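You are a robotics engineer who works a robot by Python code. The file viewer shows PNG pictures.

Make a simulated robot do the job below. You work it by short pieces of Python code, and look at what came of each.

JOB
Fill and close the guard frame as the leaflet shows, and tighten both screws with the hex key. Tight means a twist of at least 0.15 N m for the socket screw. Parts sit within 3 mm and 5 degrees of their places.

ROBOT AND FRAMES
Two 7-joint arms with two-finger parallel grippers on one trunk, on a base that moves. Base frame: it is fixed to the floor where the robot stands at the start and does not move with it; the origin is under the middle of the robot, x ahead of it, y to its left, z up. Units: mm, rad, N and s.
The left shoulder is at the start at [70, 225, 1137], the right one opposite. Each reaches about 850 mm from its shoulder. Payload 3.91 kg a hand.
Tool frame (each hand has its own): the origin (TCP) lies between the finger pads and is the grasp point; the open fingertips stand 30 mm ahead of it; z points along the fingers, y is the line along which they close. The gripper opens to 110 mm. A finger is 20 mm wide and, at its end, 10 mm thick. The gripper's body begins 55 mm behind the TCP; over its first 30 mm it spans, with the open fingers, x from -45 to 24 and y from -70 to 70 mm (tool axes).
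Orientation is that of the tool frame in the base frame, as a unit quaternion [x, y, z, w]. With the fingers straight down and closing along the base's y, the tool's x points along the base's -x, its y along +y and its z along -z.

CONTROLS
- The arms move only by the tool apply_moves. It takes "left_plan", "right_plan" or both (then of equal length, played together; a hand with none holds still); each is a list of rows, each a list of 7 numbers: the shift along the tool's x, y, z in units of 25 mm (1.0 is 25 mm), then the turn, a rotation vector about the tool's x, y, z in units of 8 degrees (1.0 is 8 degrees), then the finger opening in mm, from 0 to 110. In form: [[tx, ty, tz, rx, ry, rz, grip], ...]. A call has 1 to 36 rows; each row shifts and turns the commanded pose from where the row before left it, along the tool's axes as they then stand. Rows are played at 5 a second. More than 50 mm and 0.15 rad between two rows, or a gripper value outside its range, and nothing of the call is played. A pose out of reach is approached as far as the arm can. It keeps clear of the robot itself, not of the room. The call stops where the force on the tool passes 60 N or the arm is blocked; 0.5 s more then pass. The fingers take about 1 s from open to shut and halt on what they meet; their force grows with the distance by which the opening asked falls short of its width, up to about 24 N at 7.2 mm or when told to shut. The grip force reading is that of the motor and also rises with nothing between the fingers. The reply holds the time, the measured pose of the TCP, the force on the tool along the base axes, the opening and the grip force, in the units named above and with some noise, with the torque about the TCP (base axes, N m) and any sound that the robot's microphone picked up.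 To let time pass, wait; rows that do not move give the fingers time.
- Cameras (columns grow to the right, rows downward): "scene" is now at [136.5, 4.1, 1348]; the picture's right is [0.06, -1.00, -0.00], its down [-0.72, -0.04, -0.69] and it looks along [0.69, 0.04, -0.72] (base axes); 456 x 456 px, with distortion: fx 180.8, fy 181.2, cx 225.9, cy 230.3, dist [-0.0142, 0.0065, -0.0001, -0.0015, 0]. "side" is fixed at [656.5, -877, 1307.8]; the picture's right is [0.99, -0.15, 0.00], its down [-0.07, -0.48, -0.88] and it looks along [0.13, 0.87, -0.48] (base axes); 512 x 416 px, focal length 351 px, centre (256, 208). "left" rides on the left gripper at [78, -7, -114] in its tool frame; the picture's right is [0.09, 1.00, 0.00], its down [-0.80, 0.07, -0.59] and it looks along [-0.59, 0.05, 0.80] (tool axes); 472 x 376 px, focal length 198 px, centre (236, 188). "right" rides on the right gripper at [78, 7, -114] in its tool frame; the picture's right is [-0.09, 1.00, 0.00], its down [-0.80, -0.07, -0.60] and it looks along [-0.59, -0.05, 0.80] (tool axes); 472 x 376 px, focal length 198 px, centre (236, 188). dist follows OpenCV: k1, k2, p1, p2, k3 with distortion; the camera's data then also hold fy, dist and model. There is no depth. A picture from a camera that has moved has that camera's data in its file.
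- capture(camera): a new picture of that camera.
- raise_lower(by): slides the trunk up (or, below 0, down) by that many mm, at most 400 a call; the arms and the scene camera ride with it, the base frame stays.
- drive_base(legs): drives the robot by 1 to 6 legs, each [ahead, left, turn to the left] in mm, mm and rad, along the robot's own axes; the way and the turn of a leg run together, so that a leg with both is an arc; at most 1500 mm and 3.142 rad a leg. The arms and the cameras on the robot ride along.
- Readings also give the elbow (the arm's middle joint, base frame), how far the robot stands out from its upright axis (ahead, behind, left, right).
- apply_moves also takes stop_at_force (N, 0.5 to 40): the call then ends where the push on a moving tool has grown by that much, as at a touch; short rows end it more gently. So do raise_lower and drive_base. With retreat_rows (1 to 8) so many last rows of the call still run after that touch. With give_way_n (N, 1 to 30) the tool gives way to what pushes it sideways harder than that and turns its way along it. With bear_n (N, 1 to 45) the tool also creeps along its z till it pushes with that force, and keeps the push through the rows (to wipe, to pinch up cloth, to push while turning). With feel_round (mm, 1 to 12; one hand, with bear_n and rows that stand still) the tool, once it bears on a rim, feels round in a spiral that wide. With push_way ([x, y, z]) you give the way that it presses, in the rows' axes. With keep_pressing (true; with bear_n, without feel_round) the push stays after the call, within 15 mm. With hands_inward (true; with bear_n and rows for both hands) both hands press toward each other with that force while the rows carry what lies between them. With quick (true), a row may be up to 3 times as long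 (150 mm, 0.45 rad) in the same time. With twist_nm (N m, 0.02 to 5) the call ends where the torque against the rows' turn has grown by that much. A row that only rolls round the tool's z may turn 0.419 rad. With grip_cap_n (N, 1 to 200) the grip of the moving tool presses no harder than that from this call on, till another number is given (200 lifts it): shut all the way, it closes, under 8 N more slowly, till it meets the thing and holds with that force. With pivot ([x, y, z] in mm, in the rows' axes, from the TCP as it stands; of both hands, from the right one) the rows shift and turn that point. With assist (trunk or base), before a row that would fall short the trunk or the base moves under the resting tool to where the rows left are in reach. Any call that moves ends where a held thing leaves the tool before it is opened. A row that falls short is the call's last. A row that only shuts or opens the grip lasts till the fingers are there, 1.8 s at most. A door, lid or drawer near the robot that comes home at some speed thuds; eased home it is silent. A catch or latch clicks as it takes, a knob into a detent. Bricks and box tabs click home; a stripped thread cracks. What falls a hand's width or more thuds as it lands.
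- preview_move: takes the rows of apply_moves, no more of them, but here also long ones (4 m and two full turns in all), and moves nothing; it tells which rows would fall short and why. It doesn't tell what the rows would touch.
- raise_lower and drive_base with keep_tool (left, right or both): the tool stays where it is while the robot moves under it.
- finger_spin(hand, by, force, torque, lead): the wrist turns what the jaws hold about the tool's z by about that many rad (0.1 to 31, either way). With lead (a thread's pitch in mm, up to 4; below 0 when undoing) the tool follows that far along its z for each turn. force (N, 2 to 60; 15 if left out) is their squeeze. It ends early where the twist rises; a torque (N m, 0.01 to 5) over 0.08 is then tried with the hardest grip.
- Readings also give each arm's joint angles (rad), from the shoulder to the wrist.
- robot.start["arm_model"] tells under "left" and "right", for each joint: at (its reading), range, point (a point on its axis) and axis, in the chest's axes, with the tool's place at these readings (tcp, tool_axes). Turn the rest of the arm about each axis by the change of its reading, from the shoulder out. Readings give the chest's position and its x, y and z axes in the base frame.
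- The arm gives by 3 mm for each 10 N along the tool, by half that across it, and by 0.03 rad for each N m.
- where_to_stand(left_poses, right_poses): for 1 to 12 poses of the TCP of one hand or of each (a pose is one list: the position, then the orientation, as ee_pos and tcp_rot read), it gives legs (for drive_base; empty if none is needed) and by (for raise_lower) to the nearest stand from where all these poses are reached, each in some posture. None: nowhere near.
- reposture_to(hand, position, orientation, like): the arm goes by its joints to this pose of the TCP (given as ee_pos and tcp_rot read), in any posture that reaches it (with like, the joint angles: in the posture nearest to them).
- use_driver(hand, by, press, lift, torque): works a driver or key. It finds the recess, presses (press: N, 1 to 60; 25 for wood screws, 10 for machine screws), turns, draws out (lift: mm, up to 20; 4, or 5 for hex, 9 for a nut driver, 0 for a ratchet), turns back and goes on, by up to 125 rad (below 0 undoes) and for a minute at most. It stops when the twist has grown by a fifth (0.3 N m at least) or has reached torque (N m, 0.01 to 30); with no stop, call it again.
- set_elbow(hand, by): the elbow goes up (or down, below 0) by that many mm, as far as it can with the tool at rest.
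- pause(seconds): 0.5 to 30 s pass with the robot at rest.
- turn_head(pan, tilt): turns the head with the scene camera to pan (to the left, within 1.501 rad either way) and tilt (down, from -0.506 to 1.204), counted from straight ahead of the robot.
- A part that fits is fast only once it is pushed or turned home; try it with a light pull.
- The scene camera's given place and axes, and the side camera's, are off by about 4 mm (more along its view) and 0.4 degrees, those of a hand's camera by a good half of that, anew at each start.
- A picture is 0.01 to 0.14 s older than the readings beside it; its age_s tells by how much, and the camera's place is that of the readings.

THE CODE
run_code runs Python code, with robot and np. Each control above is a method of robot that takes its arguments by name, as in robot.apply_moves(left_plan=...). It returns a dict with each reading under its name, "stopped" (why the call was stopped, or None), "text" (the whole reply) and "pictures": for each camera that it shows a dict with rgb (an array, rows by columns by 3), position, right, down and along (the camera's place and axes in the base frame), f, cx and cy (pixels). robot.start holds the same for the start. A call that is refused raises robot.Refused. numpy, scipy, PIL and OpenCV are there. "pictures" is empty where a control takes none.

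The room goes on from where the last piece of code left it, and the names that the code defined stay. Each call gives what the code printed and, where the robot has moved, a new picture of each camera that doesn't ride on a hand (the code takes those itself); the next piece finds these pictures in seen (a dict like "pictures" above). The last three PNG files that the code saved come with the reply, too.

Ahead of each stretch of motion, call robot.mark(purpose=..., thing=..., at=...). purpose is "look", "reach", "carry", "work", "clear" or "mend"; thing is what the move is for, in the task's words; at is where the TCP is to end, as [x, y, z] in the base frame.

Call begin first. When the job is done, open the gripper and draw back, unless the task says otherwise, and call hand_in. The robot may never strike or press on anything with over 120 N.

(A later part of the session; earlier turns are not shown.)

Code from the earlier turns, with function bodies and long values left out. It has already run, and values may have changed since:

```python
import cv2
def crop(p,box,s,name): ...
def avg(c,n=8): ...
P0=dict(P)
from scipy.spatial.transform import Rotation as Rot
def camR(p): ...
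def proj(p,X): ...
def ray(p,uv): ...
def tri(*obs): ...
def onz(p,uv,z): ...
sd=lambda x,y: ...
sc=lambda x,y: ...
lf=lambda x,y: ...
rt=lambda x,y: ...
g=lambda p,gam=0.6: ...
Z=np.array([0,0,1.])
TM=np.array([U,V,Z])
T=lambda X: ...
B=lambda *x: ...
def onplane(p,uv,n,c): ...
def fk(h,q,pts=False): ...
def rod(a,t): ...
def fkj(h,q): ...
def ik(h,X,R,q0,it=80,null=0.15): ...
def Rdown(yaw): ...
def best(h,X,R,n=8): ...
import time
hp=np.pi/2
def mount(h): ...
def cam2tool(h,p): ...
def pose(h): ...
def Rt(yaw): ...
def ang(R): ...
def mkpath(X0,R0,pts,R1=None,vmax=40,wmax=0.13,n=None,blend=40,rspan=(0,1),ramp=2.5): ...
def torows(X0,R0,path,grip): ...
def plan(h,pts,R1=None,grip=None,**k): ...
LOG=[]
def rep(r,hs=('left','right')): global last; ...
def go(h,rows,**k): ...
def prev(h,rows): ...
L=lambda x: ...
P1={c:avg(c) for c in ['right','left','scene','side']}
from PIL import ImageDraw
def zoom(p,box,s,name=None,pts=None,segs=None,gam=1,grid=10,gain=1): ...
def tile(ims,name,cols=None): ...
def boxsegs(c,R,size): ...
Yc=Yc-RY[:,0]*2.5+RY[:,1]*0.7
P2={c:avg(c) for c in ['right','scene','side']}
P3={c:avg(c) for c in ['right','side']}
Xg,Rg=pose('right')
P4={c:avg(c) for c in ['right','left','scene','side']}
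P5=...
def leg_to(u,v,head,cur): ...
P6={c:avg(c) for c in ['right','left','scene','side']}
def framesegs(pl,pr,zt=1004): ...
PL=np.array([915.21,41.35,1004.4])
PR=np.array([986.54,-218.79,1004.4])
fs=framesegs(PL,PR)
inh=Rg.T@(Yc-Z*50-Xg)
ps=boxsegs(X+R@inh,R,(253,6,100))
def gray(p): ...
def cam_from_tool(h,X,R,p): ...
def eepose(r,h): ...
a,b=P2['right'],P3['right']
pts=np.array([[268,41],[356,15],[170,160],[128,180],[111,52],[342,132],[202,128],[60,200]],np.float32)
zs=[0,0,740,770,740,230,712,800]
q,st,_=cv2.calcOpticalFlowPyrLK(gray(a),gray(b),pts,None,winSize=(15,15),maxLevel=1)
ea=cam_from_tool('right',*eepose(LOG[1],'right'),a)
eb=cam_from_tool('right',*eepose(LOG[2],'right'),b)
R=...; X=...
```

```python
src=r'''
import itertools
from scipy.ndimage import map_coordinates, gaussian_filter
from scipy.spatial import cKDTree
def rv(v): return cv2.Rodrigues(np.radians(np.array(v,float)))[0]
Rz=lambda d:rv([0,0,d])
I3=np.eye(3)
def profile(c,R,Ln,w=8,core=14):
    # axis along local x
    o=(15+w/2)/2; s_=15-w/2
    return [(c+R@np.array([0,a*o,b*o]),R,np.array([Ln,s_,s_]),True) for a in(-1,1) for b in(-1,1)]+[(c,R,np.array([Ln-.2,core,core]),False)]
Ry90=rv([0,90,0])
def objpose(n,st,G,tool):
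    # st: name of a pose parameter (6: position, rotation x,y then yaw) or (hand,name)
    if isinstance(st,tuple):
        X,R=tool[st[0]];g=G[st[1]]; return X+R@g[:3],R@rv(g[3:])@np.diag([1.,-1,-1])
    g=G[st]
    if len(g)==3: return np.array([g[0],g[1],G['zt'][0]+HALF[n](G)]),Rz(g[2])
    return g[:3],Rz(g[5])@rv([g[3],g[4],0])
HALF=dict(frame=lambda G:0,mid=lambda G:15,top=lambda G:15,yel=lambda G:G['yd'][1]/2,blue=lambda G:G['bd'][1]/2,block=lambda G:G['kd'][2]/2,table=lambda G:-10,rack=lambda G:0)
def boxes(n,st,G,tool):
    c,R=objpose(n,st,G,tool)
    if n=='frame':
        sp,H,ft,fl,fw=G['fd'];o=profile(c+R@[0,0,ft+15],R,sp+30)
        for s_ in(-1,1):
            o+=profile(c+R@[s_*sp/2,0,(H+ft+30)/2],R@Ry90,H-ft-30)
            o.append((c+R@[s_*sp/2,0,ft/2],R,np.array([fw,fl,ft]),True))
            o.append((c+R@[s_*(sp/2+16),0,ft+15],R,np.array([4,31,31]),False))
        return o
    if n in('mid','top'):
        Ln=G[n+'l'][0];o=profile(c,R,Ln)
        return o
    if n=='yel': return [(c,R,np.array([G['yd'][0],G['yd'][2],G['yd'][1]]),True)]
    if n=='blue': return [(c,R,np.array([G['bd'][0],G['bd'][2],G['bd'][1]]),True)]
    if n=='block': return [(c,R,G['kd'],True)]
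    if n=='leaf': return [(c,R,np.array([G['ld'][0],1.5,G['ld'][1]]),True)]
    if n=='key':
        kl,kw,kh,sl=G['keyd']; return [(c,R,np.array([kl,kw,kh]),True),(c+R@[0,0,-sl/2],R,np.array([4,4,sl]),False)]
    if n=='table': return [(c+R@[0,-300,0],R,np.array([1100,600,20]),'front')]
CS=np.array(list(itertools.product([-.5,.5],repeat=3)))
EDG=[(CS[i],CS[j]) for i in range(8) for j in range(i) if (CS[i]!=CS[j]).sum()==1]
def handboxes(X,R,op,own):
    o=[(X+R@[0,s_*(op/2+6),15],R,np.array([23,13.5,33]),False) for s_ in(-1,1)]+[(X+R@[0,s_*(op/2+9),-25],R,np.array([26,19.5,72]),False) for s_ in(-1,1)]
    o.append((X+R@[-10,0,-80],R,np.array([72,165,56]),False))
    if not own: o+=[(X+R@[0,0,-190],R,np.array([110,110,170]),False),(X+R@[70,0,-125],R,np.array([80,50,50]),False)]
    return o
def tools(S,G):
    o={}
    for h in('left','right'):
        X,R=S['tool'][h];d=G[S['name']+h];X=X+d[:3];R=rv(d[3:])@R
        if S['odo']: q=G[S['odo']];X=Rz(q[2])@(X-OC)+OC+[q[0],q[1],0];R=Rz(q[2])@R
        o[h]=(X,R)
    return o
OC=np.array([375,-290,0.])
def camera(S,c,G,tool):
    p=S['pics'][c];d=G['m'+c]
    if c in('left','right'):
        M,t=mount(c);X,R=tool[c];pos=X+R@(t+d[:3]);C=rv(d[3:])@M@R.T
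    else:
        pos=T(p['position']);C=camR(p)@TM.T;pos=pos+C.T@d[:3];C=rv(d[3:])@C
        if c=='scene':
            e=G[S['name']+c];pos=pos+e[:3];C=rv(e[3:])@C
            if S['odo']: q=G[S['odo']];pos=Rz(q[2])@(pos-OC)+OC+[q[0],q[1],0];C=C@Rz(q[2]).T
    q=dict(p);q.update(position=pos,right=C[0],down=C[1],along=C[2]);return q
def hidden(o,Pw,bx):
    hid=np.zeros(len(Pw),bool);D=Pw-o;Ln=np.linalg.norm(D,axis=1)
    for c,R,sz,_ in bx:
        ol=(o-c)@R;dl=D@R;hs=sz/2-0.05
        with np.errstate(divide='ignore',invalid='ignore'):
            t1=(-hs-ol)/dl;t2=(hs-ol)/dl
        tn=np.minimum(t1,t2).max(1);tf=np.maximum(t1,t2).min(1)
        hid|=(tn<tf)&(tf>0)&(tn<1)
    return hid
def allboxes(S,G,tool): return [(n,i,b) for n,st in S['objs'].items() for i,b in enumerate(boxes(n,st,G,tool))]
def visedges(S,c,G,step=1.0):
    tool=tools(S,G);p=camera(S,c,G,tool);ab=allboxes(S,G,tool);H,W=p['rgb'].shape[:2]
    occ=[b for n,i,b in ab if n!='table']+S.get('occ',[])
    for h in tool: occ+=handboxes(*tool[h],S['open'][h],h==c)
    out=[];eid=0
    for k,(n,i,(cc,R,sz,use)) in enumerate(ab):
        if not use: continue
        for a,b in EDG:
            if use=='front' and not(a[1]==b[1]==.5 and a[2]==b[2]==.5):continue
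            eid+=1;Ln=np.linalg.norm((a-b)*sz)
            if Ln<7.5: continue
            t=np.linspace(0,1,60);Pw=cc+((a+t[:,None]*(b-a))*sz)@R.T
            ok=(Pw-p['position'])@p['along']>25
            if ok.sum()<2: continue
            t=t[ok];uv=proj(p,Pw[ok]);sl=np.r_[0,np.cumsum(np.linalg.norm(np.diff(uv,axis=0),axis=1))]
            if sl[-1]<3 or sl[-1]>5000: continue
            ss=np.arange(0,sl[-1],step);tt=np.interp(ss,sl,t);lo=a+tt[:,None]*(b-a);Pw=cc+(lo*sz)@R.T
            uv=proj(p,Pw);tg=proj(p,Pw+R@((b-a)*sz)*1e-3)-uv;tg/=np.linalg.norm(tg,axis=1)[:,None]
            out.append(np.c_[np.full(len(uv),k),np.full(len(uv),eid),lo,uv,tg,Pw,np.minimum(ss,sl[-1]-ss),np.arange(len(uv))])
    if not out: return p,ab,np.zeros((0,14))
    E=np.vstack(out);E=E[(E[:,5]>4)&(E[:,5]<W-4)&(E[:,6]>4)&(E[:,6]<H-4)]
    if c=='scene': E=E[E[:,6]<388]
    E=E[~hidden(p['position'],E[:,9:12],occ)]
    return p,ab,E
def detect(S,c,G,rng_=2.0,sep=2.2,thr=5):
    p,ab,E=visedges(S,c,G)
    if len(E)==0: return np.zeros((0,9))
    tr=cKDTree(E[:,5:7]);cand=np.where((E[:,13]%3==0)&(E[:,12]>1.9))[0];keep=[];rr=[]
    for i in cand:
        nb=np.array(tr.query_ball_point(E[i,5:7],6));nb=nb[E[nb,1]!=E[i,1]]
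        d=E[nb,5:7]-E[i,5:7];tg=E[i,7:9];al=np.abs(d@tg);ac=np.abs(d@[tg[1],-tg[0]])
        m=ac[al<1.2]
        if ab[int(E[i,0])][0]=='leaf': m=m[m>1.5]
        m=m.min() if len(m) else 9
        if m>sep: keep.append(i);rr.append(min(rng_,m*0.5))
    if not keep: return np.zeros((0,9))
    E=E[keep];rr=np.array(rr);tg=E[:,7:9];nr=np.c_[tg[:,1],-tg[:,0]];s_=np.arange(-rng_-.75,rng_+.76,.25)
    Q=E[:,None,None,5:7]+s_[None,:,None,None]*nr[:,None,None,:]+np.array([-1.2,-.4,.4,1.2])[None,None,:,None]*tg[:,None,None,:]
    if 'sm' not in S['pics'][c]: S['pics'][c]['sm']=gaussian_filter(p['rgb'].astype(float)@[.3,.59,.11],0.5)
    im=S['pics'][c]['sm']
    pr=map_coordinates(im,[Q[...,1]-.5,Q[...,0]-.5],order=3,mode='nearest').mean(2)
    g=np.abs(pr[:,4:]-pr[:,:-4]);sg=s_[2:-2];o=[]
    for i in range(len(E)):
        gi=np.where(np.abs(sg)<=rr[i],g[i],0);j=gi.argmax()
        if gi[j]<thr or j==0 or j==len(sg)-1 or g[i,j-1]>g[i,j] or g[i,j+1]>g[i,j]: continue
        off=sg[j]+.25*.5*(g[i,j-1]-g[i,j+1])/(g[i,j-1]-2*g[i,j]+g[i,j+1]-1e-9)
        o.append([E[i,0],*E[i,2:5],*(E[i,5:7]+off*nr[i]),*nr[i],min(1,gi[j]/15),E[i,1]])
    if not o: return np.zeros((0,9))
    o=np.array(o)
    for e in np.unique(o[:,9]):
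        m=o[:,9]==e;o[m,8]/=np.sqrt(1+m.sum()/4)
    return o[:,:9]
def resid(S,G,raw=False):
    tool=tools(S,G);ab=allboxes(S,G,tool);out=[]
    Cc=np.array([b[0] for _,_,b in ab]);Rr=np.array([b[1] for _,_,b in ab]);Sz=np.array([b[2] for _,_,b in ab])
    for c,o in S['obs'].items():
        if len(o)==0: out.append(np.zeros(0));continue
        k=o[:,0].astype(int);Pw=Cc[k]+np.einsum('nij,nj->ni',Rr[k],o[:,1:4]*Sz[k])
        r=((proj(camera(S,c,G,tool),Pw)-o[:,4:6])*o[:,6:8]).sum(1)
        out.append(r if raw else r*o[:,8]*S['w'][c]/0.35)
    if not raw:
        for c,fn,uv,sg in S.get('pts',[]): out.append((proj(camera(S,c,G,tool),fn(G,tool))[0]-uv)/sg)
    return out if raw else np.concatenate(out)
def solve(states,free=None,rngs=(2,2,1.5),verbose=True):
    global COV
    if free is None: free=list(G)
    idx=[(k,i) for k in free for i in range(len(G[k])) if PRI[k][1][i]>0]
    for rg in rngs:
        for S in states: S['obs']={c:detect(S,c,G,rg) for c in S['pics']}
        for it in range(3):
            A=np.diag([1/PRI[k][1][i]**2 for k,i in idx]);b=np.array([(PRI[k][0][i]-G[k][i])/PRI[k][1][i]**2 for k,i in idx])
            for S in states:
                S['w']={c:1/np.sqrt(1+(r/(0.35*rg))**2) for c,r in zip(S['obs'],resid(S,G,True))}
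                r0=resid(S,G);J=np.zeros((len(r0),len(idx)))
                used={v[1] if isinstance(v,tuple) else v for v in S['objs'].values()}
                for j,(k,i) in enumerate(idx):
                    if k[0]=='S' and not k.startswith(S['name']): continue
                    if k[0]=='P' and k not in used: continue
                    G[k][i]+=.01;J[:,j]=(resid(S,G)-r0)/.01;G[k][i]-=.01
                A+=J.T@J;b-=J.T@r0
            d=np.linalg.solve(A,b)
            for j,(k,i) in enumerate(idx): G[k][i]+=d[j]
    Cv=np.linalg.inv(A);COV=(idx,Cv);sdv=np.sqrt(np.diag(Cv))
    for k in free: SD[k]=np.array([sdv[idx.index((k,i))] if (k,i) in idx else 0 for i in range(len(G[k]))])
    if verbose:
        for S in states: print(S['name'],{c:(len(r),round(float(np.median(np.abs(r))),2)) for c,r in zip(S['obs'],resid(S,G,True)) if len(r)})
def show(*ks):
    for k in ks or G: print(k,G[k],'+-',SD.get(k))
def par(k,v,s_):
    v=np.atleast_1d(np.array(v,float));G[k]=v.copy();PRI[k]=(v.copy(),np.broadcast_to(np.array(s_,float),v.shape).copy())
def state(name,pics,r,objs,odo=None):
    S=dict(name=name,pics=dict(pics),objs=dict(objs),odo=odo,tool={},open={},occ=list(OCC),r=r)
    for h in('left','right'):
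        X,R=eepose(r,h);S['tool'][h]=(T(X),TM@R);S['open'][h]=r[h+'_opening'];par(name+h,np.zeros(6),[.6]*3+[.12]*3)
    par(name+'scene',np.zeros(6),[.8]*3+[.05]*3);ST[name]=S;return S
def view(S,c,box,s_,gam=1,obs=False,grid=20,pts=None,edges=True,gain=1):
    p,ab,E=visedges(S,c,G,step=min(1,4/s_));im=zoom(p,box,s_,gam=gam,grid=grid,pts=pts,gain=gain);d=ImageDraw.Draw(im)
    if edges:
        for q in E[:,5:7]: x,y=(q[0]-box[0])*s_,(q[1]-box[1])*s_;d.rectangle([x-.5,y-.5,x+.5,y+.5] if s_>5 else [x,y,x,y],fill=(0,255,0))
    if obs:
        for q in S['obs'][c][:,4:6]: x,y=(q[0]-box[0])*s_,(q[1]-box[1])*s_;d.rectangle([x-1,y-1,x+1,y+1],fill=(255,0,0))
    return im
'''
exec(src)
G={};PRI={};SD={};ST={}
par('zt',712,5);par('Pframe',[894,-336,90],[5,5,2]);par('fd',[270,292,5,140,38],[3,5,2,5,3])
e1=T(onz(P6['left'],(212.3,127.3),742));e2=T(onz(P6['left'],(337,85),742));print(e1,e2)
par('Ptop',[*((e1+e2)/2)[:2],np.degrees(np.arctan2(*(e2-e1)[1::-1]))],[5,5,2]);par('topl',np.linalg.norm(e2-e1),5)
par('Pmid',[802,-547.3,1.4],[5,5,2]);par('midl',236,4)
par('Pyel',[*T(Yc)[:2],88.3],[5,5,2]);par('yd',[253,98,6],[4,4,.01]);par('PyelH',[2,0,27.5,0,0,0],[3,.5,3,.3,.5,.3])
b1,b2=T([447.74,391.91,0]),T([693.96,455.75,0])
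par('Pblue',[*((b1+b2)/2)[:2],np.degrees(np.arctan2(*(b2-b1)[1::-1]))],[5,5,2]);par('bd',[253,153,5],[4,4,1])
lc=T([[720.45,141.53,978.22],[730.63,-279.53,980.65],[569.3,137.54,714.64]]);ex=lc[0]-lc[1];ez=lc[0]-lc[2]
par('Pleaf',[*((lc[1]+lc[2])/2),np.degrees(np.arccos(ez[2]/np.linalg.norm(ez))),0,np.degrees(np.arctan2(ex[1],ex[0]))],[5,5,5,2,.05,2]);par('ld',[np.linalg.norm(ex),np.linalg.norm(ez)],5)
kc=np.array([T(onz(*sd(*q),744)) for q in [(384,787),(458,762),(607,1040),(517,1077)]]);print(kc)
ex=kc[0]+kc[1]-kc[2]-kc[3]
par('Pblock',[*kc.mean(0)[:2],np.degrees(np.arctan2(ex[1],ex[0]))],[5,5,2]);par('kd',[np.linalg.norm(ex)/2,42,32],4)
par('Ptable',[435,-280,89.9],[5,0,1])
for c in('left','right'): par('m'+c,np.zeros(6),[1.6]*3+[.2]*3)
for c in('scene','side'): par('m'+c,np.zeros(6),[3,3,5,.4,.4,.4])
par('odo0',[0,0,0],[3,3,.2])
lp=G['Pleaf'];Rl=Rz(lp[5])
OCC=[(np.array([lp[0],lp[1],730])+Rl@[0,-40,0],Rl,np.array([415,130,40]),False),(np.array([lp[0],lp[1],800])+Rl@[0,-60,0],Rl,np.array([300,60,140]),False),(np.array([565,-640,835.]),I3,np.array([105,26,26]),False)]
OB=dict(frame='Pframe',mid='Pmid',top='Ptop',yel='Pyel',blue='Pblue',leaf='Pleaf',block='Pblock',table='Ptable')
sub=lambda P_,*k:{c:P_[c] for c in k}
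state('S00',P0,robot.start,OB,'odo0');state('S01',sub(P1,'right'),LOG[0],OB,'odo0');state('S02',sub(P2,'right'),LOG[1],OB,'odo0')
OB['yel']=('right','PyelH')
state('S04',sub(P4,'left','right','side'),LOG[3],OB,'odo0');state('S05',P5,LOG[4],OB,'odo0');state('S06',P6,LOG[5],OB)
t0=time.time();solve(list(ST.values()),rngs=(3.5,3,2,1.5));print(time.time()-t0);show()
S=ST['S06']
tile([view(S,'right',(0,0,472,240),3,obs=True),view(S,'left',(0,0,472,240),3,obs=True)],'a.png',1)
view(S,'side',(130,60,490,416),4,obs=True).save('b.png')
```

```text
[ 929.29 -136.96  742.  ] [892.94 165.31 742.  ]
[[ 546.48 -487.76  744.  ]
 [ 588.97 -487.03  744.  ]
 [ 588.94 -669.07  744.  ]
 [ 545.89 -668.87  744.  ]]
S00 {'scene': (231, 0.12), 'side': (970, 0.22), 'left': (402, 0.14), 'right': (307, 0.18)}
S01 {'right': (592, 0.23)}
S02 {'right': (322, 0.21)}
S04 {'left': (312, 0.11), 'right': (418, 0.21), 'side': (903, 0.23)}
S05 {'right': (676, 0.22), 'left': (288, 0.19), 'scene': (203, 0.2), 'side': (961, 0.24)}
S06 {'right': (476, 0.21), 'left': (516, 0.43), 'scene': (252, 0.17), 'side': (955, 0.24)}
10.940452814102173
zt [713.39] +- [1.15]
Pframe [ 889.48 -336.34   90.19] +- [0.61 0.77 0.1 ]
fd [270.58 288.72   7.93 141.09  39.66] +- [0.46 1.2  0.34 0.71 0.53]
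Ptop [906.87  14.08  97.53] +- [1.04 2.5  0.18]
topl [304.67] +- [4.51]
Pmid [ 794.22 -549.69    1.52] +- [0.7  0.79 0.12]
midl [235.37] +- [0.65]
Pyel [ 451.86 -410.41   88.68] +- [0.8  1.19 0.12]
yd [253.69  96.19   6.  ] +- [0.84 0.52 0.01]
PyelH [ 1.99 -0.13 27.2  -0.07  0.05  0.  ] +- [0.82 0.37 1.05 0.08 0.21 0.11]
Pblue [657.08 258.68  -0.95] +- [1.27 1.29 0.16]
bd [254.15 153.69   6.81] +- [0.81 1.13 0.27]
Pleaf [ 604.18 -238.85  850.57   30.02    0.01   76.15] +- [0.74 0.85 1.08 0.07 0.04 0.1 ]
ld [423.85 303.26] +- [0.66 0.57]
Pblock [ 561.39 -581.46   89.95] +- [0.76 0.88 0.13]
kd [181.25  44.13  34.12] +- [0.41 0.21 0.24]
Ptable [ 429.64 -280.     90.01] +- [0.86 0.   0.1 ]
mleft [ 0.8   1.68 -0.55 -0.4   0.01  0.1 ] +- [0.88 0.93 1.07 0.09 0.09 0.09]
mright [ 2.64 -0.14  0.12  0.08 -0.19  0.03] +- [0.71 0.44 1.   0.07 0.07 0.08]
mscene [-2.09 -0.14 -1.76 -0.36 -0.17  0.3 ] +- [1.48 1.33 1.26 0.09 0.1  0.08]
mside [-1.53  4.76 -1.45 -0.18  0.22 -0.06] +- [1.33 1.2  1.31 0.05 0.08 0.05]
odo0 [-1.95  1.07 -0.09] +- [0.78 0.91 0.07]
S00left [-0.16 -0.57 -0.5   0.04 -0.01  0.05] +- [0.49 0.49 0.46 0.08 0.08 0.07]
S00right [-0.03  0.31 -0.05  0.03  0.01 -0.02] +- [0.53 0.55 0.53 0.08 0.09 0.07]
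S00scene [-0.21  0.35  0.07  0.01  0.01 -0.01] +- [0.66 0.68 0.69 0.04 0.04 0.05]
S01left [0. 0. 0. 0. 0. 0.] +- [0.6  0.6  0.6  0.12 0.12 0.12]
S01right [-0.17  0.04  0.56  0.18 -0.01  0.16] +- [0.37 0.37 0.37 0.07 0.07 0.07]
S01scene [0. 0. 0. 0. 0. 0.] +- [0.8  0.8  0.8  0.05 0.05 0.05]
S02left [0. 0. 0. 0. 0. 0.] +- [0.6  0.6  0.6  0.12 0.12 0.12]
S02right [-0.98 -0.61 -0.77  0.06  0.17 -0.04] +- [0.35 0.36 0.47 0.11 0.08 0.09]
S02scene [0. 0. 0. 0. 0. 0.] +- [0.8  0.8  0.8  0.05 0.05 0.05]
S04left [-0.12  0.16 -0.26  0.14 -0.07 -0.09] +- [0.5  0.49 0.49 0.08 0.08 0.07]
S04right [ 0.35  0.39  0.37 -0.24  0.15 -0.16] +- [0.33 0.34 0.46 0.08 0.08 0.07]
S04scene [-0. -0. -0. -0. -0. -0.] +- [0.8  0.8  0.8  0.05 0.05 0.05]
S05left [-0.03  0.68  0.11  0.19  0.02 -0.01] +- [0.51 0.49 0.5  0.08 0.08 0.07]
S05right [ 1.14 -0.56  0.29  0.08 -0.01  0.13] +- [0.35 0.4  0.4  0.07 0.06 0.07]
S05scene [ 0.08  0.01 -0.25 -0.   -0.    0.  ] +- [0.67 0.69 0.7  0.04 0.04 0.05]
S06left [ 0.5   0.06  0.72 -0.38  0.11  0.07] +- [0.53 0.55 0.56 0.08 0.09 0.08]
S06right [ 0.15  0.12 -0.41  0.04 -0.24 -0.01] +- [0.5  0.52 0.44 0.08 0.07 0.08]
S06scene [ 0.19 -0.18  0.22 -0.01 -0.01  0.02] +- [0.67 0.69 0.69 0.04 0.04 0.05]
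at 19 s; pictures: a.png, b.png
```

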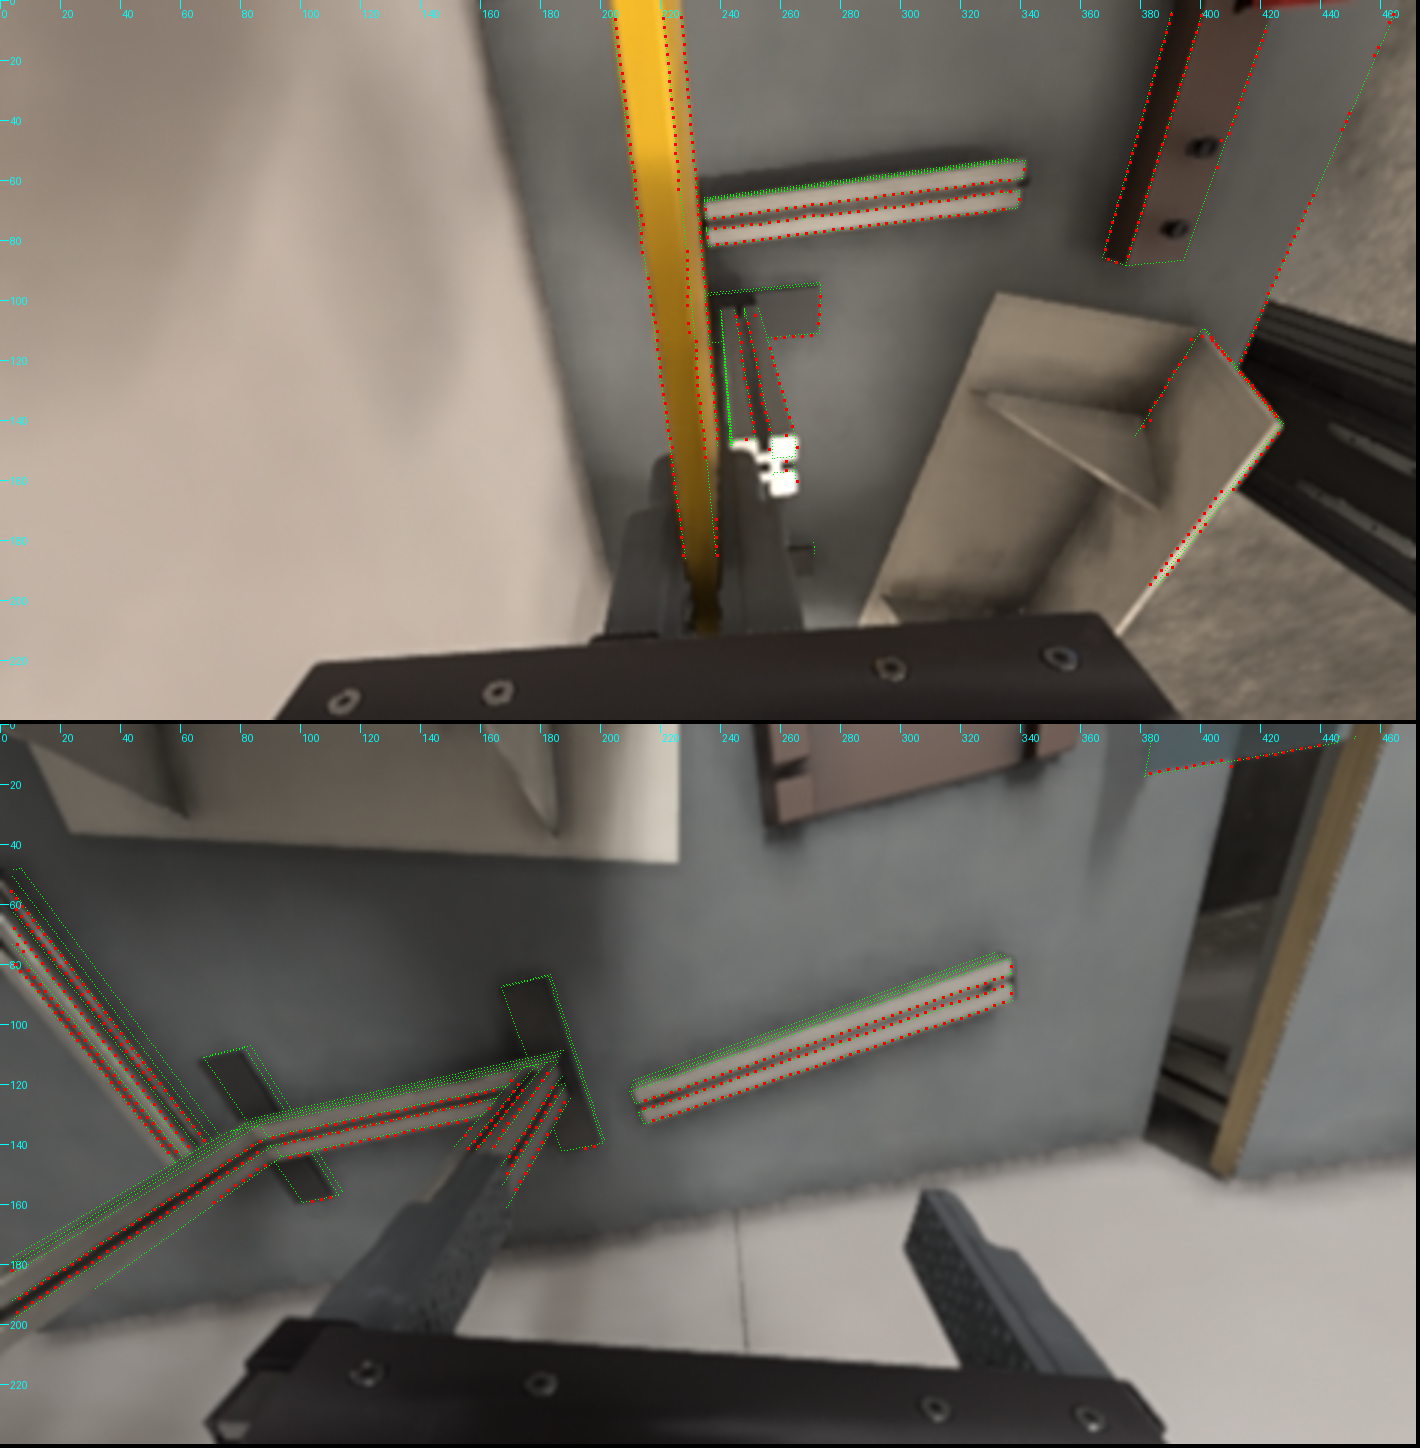

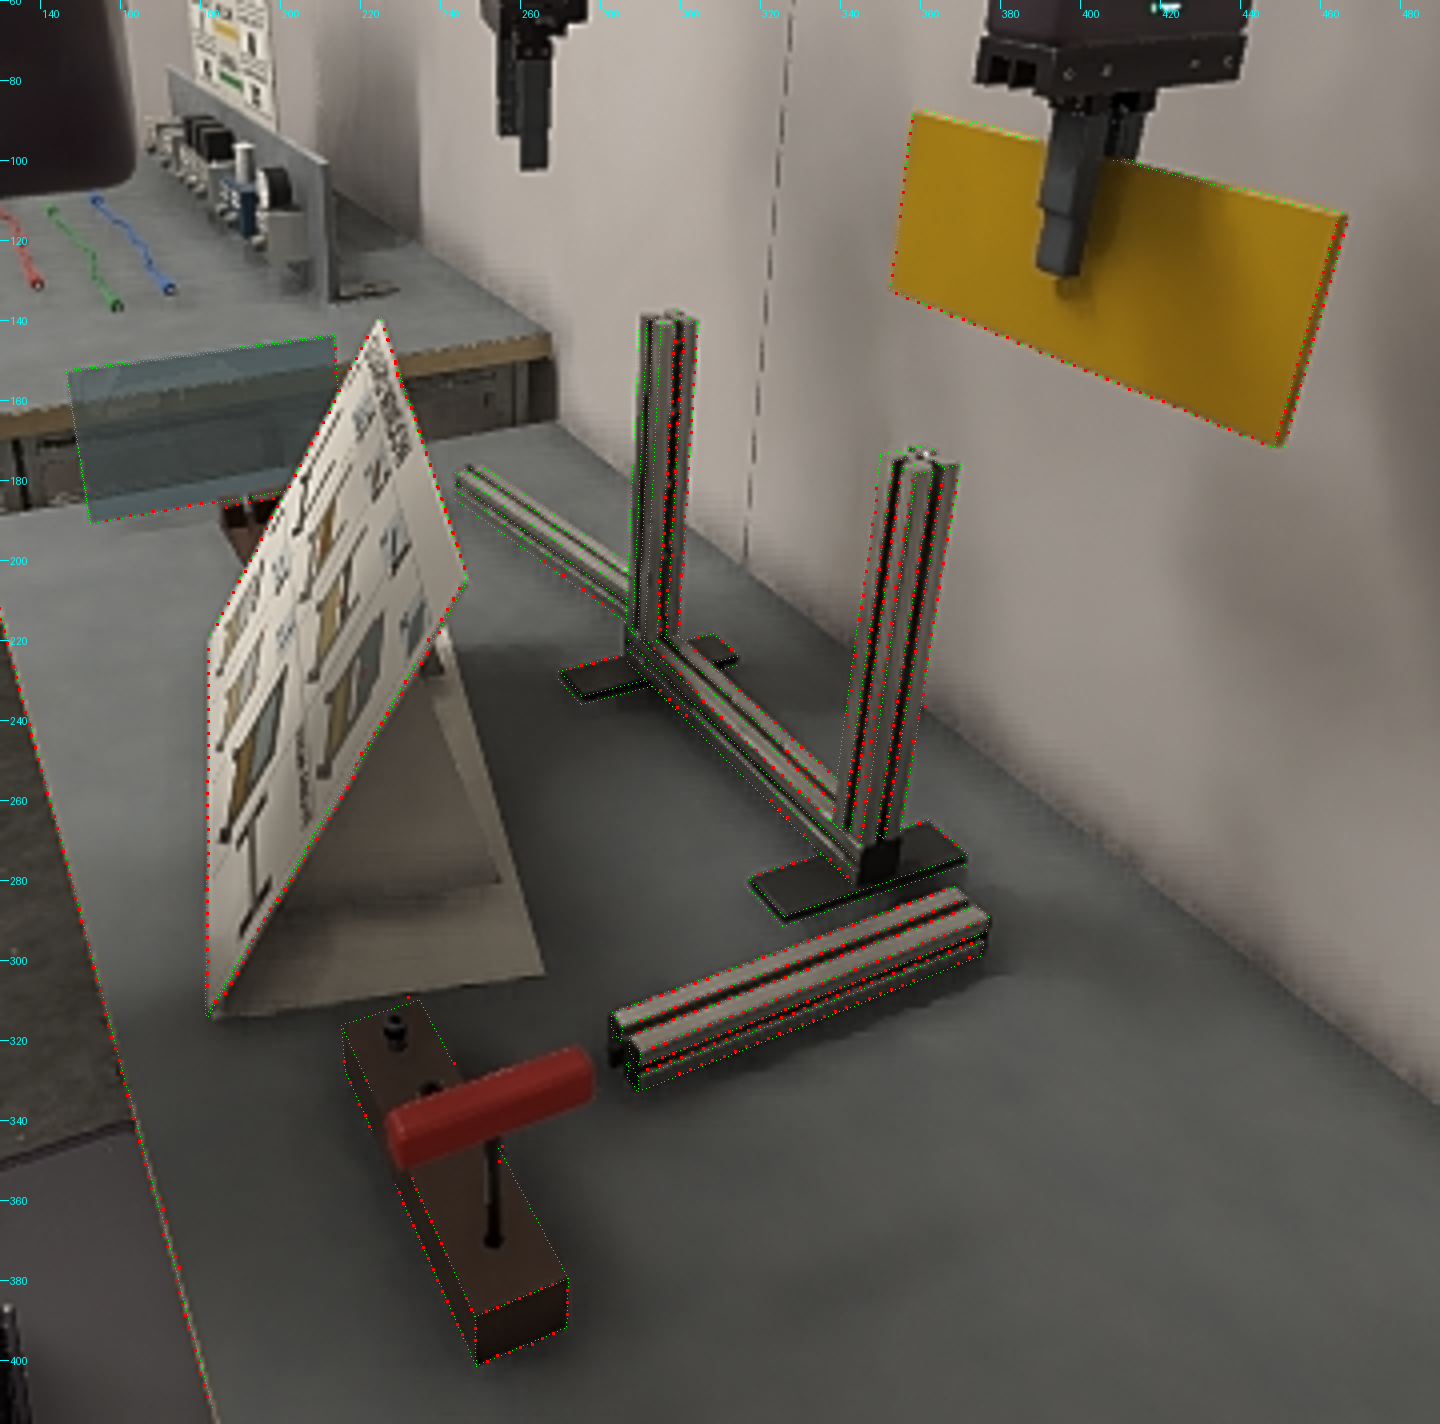

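```python
src=src.replace("    c,R=objpose(n,st,G,tool)\n    if n=='frame':","""    if n.startswith('fing'):
        X,R=tool[st[0]];fw,fth,fz,fo=G['fing'];return [(X+R@[0,s_*(st[2]/2+fo+fth/2),fz-15],R,np.array([fw,fth,30]),True) for s_ in(-1,1)]
    c,R=objpose(n,st,G,tool)
    if n=='frame':""")
src=src.replace("    for h in tool: occ+=handboxes(*tool[h],S['open'][h],h==c)\n","    tips=[]\n    for h in tool: hb=handboxes(*tool[h],S['open'][h],h==c);occ+=hb[2:];tips+=hb[:2]\n")
src=src.replace("    return p,ab,E\n","    isf=np.array([a[0].startswith('fing') for a in ab])[E[:,0].astype(int)]\n    E=E[isf|~hidden(p['position'],E[:,9:12],tips)]\n    return p,ab,E\n")
src=src.replace("S['open'][h]=r[h+'_opening'];","S['open'][h]=r[h+'_opening'];S['objs']['fing'+h]=(h,'fing',r[h+'_opening']);")
exec(src)
par('fing',[20,10,30,0],[1,1,.7,.5])
for S in ST.values():
    for h in('left','right'): S['objs']['fing'+h]=(h,'fing',S['open'][h])
PRI['fd']=(np.array([270,289,6,140,40.]),np.array([.7,5,2,2,2]));PRI['topl']=(np.array([300.]),np.array([1.]))
solve(list(ST.values()),rngs=(2.5,2,1.5));show(*[k for k in G if k[0]!='S'],'S06left','S06right')
def armpts(h,Xt,Rt_,r=None,dz=0):
    r=r or last;A=np.array(r['chest axes']).T;C=np.array(r['chest position'])+Z*dz
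    q,err,mg,el=ik(h,A.T@(B(Xt)-C),A.T@Rt_,r[h+'_joint angles'],null=0.02,it=40)
    ps=fkj(h,q)[3]; print(h,q,round(err,1),round(mg,2),'elbow,j5,j6',T(ps[3:6]@A.T+C).round().tolist())
armpts('right',[889.5,-334.3,1086],Rt(hp));armpts('right',[889.5,-334.3,820],Rt(hp));armpts('left',[843,-57,1127],Rt(-.3));armpts('left',[862,-100,1045],Rt(-1.0))
tile([view(ST['S06'],'left',(0,0,472,240),3,obs=True),view(ST['S01'],'right',(0,0,472,240),3,obs=True)],'a.png',1)
```

```text
S00 {'scene': (245, 0.15), 'side': (985, 0.21), 'left': (398, 0.14), 'right': (318, 0.2)}
S01 {'right': (636, 0.23)}
S02 {'right': (338, 0.22)}
S04 {'left': (357, 0.13), 'right': (443, 0.18), 'side': (904, 0.23)}
S05 {'right': (679, 0.2), 'left': (316, 0.15), 'scene': (210, 0.19), 'side': (966, 0.23)}
S06 {'right': (492, 0.2), 'left': (524, 0.44), 'scene': (260, 0.15), 'side': (969, 0.23)}
zt [715.76] +- [0.76]
Pframe [ 889.22 -337.35   90.2 ] +- [0.47 0.52 0.08]
fd [270.26 288.75   7.28 139.85  40.03] +- [0.31 1.13 0.3  0.56 0.5 ]
Ptop [907.48  17.1   97.36] +- [0.73 1.15 0.17]
topl [300.07] +- [1.]
Pmid [ 793.58 -550.64    1.58] +- [0.61 0.56 0.1 ]
midl [235.1] +- [0.6]
Pyel [ 451.91 -411.06   88.82] +- [0.62 1.01 0.1 ]
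yd [253.14  96.35   6.  ] +- [0.78 0.47 0.01]
PyelH [ 2.91  0.02 25.3  -0.1  -0.07 -0.  ] +- [0.47 0.11 0.67 0.08 0.2  0.08]
Pblue [656.6  258.24  -0.81] +- [0.86 0.89 0.14]
bd [255.35 154.86   6.82] +- [0.73 1.09 0.27]
Pleaf [ 604.11 -240.06  852.59   30.12   -0.     76.17] +- [0.55 0.6  0.69 0.07 0.04 0.08]
ld [422.62 302.78] +- [0.39 0.48]
Pblock [ 561.38 -582.18   89.98] +- [0.63 0.63 0.11]
kd [180.89  44.13  33.9 ] +- [0.35 0.2  0.23]
Ptable [ 429.63 -280.     90.11] +- [0.64 0.   0.08]
mleft [ 1.95 -0.93 -4.92 -0.3  -0.16 -0.05] +- [0.27 0.25 0.65 0.08 0.07 0.06]
mright [ 2.14 -0.18 -0.69  0.05 -0.23 -0.01] +- [0.22 0.18 0.6  0.06 0.06 0.05]
mscene [-0.34 -2.7  -1.15 -0.22 -0.12  0.27] +- [1.   0.92 0.86 0.06 0.07 0.06]
mside [-0.34  3.06 -2.27 -0.15  0.27 -0.12] +- [1.1  0.83 0.93 0.04 0.06 0.04]
odo0 [-1.62 -0.09  0.01] +- [0.63 0.76 0.07]
fing [19.06  9.51 31.37  0.88] +- [0.18 0.1  0.57 0.08]
S06left [ 0.79  0.34  0.58 -0.4   0.06  0.03] +- [0.49 0.51 0.48 0.08 0.08 0.07]
S06right [ 0.01 -0.07 -0.7  -0.07 -0.23  0.01] +- [0.47 0.49 0.4  0.07 0.07 0.08]
right [ 1.89  0.22 -2.03  1.49 -1.21  0.34  1.27] 0.0 0.26 elbow,j5,j6 [[736.0, -565.0, 1436.0], [866.0, -327.0, 1347.0], [889.0, -334.0, 1276.0]]
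right [ 1.21  0.05 -2.    0.89 -1.   -0.01  0.92] 0.0 0.45 elbow,j5,j6 [[730.0, -515.0, 1238.0], [890.0, -335.0, 1085.0], [889.0, -334.0, 1010.0]]
left [ 2.14  0.81 -2.17  1.88 -1.29  0.31  2.27] 0.0 0.18 elbow,j5,j6 [[639.0, 137.0, 1458.0], [824.0, -69.0, 1389.0], [843.0, -57.0, 1317.0]]
left [ 1.92  0.64 -2.19  1.76 -1.12  0.2   1.64] 0.0 0.34 elbow,j5,j6 [[688.0, 98.0, 1425.0], [849.0, -107.0, 1309.0], [862.0, -100.0, 1235.0]]
at 19 s; pictures: a.png
```

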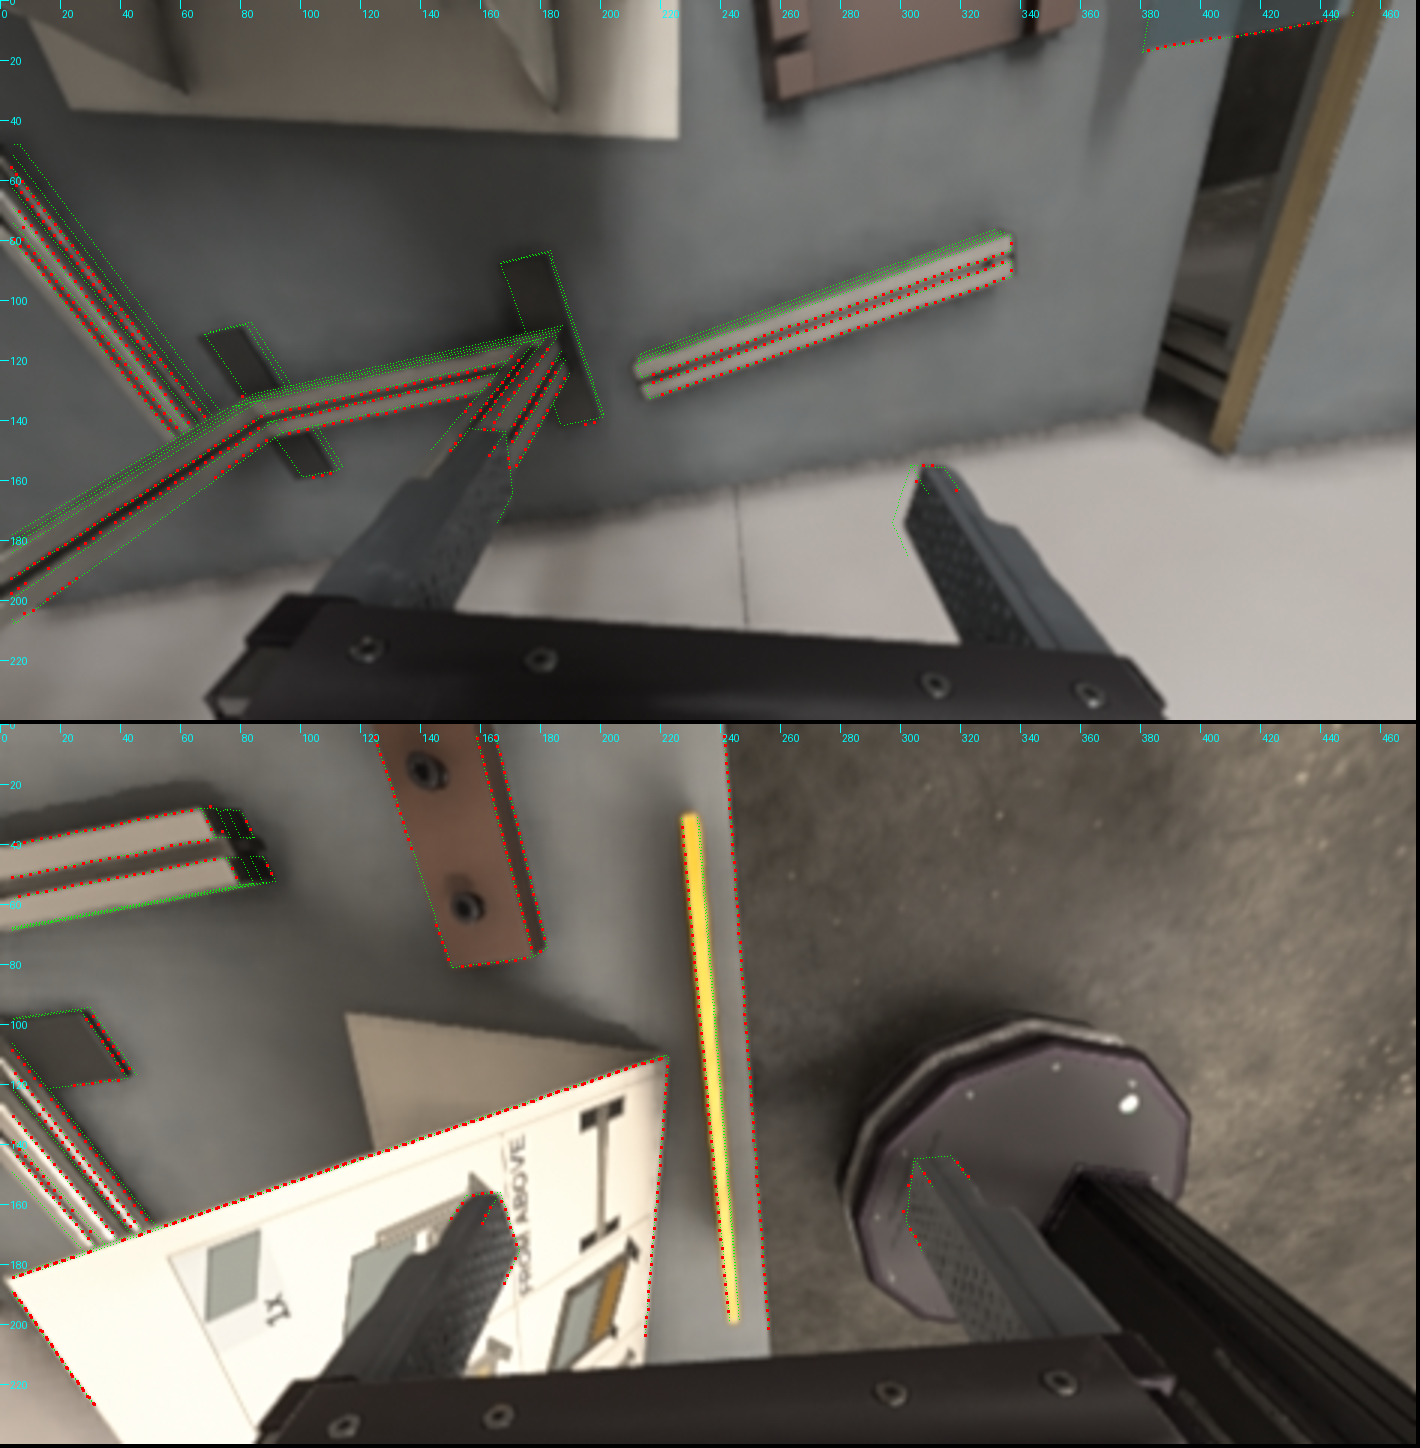

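```python
src=src.replace("        if not use: continue\n","        if not use or n=='fing'+c: continue\n")
exec(src)
def fpt(h,sx,sy,op): return lambda G,tool:tool[h][0]+tool[h][1]@[sx*G['fing'][0]/2,sy*(op/2+G['fing'][3]),G['fing'][2]]
ST['S01']['pts']=[('right',fpt('right',sx,sy,109.7),np.array(uv),.35) for sx,sy,uv in[(1,-1,(166.2,156.8)),(-1,-1,(172.3,176.3)),(1,1,(304.7,144.7)),(-1,1,(301.6,165.7))]]
ST['S00']['pts']=[('left',fpt('left',sx,sy,109.9),np.array(uv),.35) for sx,sy,uv in[(1,-1,(168.3,143.8)),(-1,-1,(170.8,165.3)),(1,1,(307.2,155.2)),(-1,1,(301.0,174.7))]]
G['mleft'][:]=[1,-1,0,0,-.2,0];par('fing',[20,10,30,0],[1,1,.3,.3]);G['zt'][0]=713.5
for S in ST.values(): G[S['name']+'left'][:]=0
solve(list(ST.values()),rngs=(3.5,3,2,2,1.5));show(*[k for k in G if k[0]!='S' or 'scene' not in k])
tile([view(ST['S06'],'left',(0,40,360,220),4,obs=True),view(ST['S00'],'left',(0,0,472,240),3,obs=True)],'a.png',1)
```

```text
S00 {'scene': (250, 0.12), 'side': (992, 0.22), 'left': (374, 0.12), 'right': (298, 0.2)}
S01 {'right': (612, 0.22)}
S02 {'right': (314, 0.21)}
S04 {'left': (331, 0.12), 'right': (431, 0.2), 'side': (909, 0.23)}
S05 {'right': (665, 0.19), 'left': (293, 0.19), 'scene': (193, 0.16), 'side': (973, 0.25)}
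S06 {'right': (484, 0.2), 'left': (561, 0.3), 'scene': (257, 0.16), 'side': (975, 0.26)}
zt [717.15] +- [0.59]
Pframe [ 889.72 -337.48   90.03] +- [0.46 0.51 0.08]
fd [270.1  291.66   7.12 139.53  40.01] +- [0.31 1.35 0.29 0.54 0.5 ]
Ptop [907.26  15.93  97.35] +- [0.72 1.13 0.17]
topl [300.04] +- [1.]
Pmid [ 793.57 -550.39    1.42] +- [0.61 0.56 0.1 ]
midl [234.89] +- [0.6]
Pyel [ 453.01 -410.15   88.56] +- [0.62 1.01 0.1 ]
yd [252.86  95.93   6.  ] +- [0.78 0.47 0.01]
PyelH [ 2.81  0.33 24.58 -0.09 -0.01  0.12] +- [0.49 0.15 0.49 0.08 0.2  0.09]
Pblue [658.81 255.59  -1.01] +- [0.87 0.88 0.14]
bd [253.54 153.22   6.77] +- [0.73 1.07 0.27]
Pleaf [ 605.15 -239.9   853.64   30.09   -0.01   76.05] +- [0.54 0.6  0.51 0.07 0.04 0.08]
ld [421.46 302.22] +- [0.4  0.48]
Pblock [ 561.65 -581.28   89.84] +- [0.64 0.64 0.11]
kd [180.6   44.03  33.83] +- [0.35 0.21 0.23]
Ptable [ 431.18 -280.     89.9 ] +- [0.64 0.   0.08]
mleft [-0.18 -2.   -1.84 -0.32 -0.11 -0.14] +- [0.32 0.29 0.5  0.08 0.07 0.07]
mright [ 2.1   0.36 -1.58  0.05 -0.15 -0.1 ] +- [0.29 0.22 0.44 0.06 0.06 0.06]
mscene [-1.86 -2.67 -0.57 -0.27 -0.29  0.24] +- [1.02 0.88 0.82 0.06 0.08 0.06]
mside [-1.73  1.94 -0.97 -0.15  0.14 -0.19] +- [1.12 0.73 0.92 0.04 0.07 0.04]
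odo0 [-0.3   1.16 -0.06] +- [0.63 0.77 0.07]
S00left [-0.42 -0.16  0.07 -0.07  0.07  0.04] +- [0.44 0.42 0.38 0.07 0.08 0.07]
S00right [-0.41 -0.   -0.76 -0.01 -0.04 -0.04] +- [0.35 0.46 0.38 0.07 0.07 0.07]
S01left [0. 0. 0. 0. 0. 0.] +- [0.6  0.6  0.6  0.12 0.12 0.12]
S01right [-0.19  0.07  1.19  0.13  0.02  0.09] +- [0.33 0.35 0.34 0.07 0.06 0.07]
S02left [0. 0. 0. 0. 0. 0.] +- [0.6  0.6  0.6  0.12 0.12 0.12]
S02right [-1.07 -0.52 -0.1   0.02  0.11 -0.03] +- [0.32 0.34 0.44 0.11 0.08 0.09]
S04left [ 0.06  0.2  -0.14  0.11 -0.08 -0.07] +- [0.48 0.48 0.46 0.08 0.08 0.07]
S04right [ 0.13 -0.18  0.1  -0.06  0.05 -0.01] +- [0.3  0.31 0.41 0.08 0.07 0.07]
S05left [ 0.12  0.97  0.2   0.14  0.   -0.03] +- [0.5  0.46 0.46 0.08 0.08 0.07]
S05right [ 1.59 -0.43  0.33 -0.03  0.    0.09] +- [0.31 0.38 0.35 0.07 0.06 0.06]
S06left [ 0.43  0.19 -0.17 -0.06  0.05  0.08] +- [0.49 0.51 0.48 0.07 0.08 0.08]
S06right [ 0.23 -0.05 -0.88 -0.07 -0.23 -0.02] +- [0.47 0.49 0.4  0.07 0.07 0.08]
fing [19.05  9.96 30.2   0.9 ] +- [0.2  0.37 0.29 0.13]
at 19 s; pictures: a.png
```

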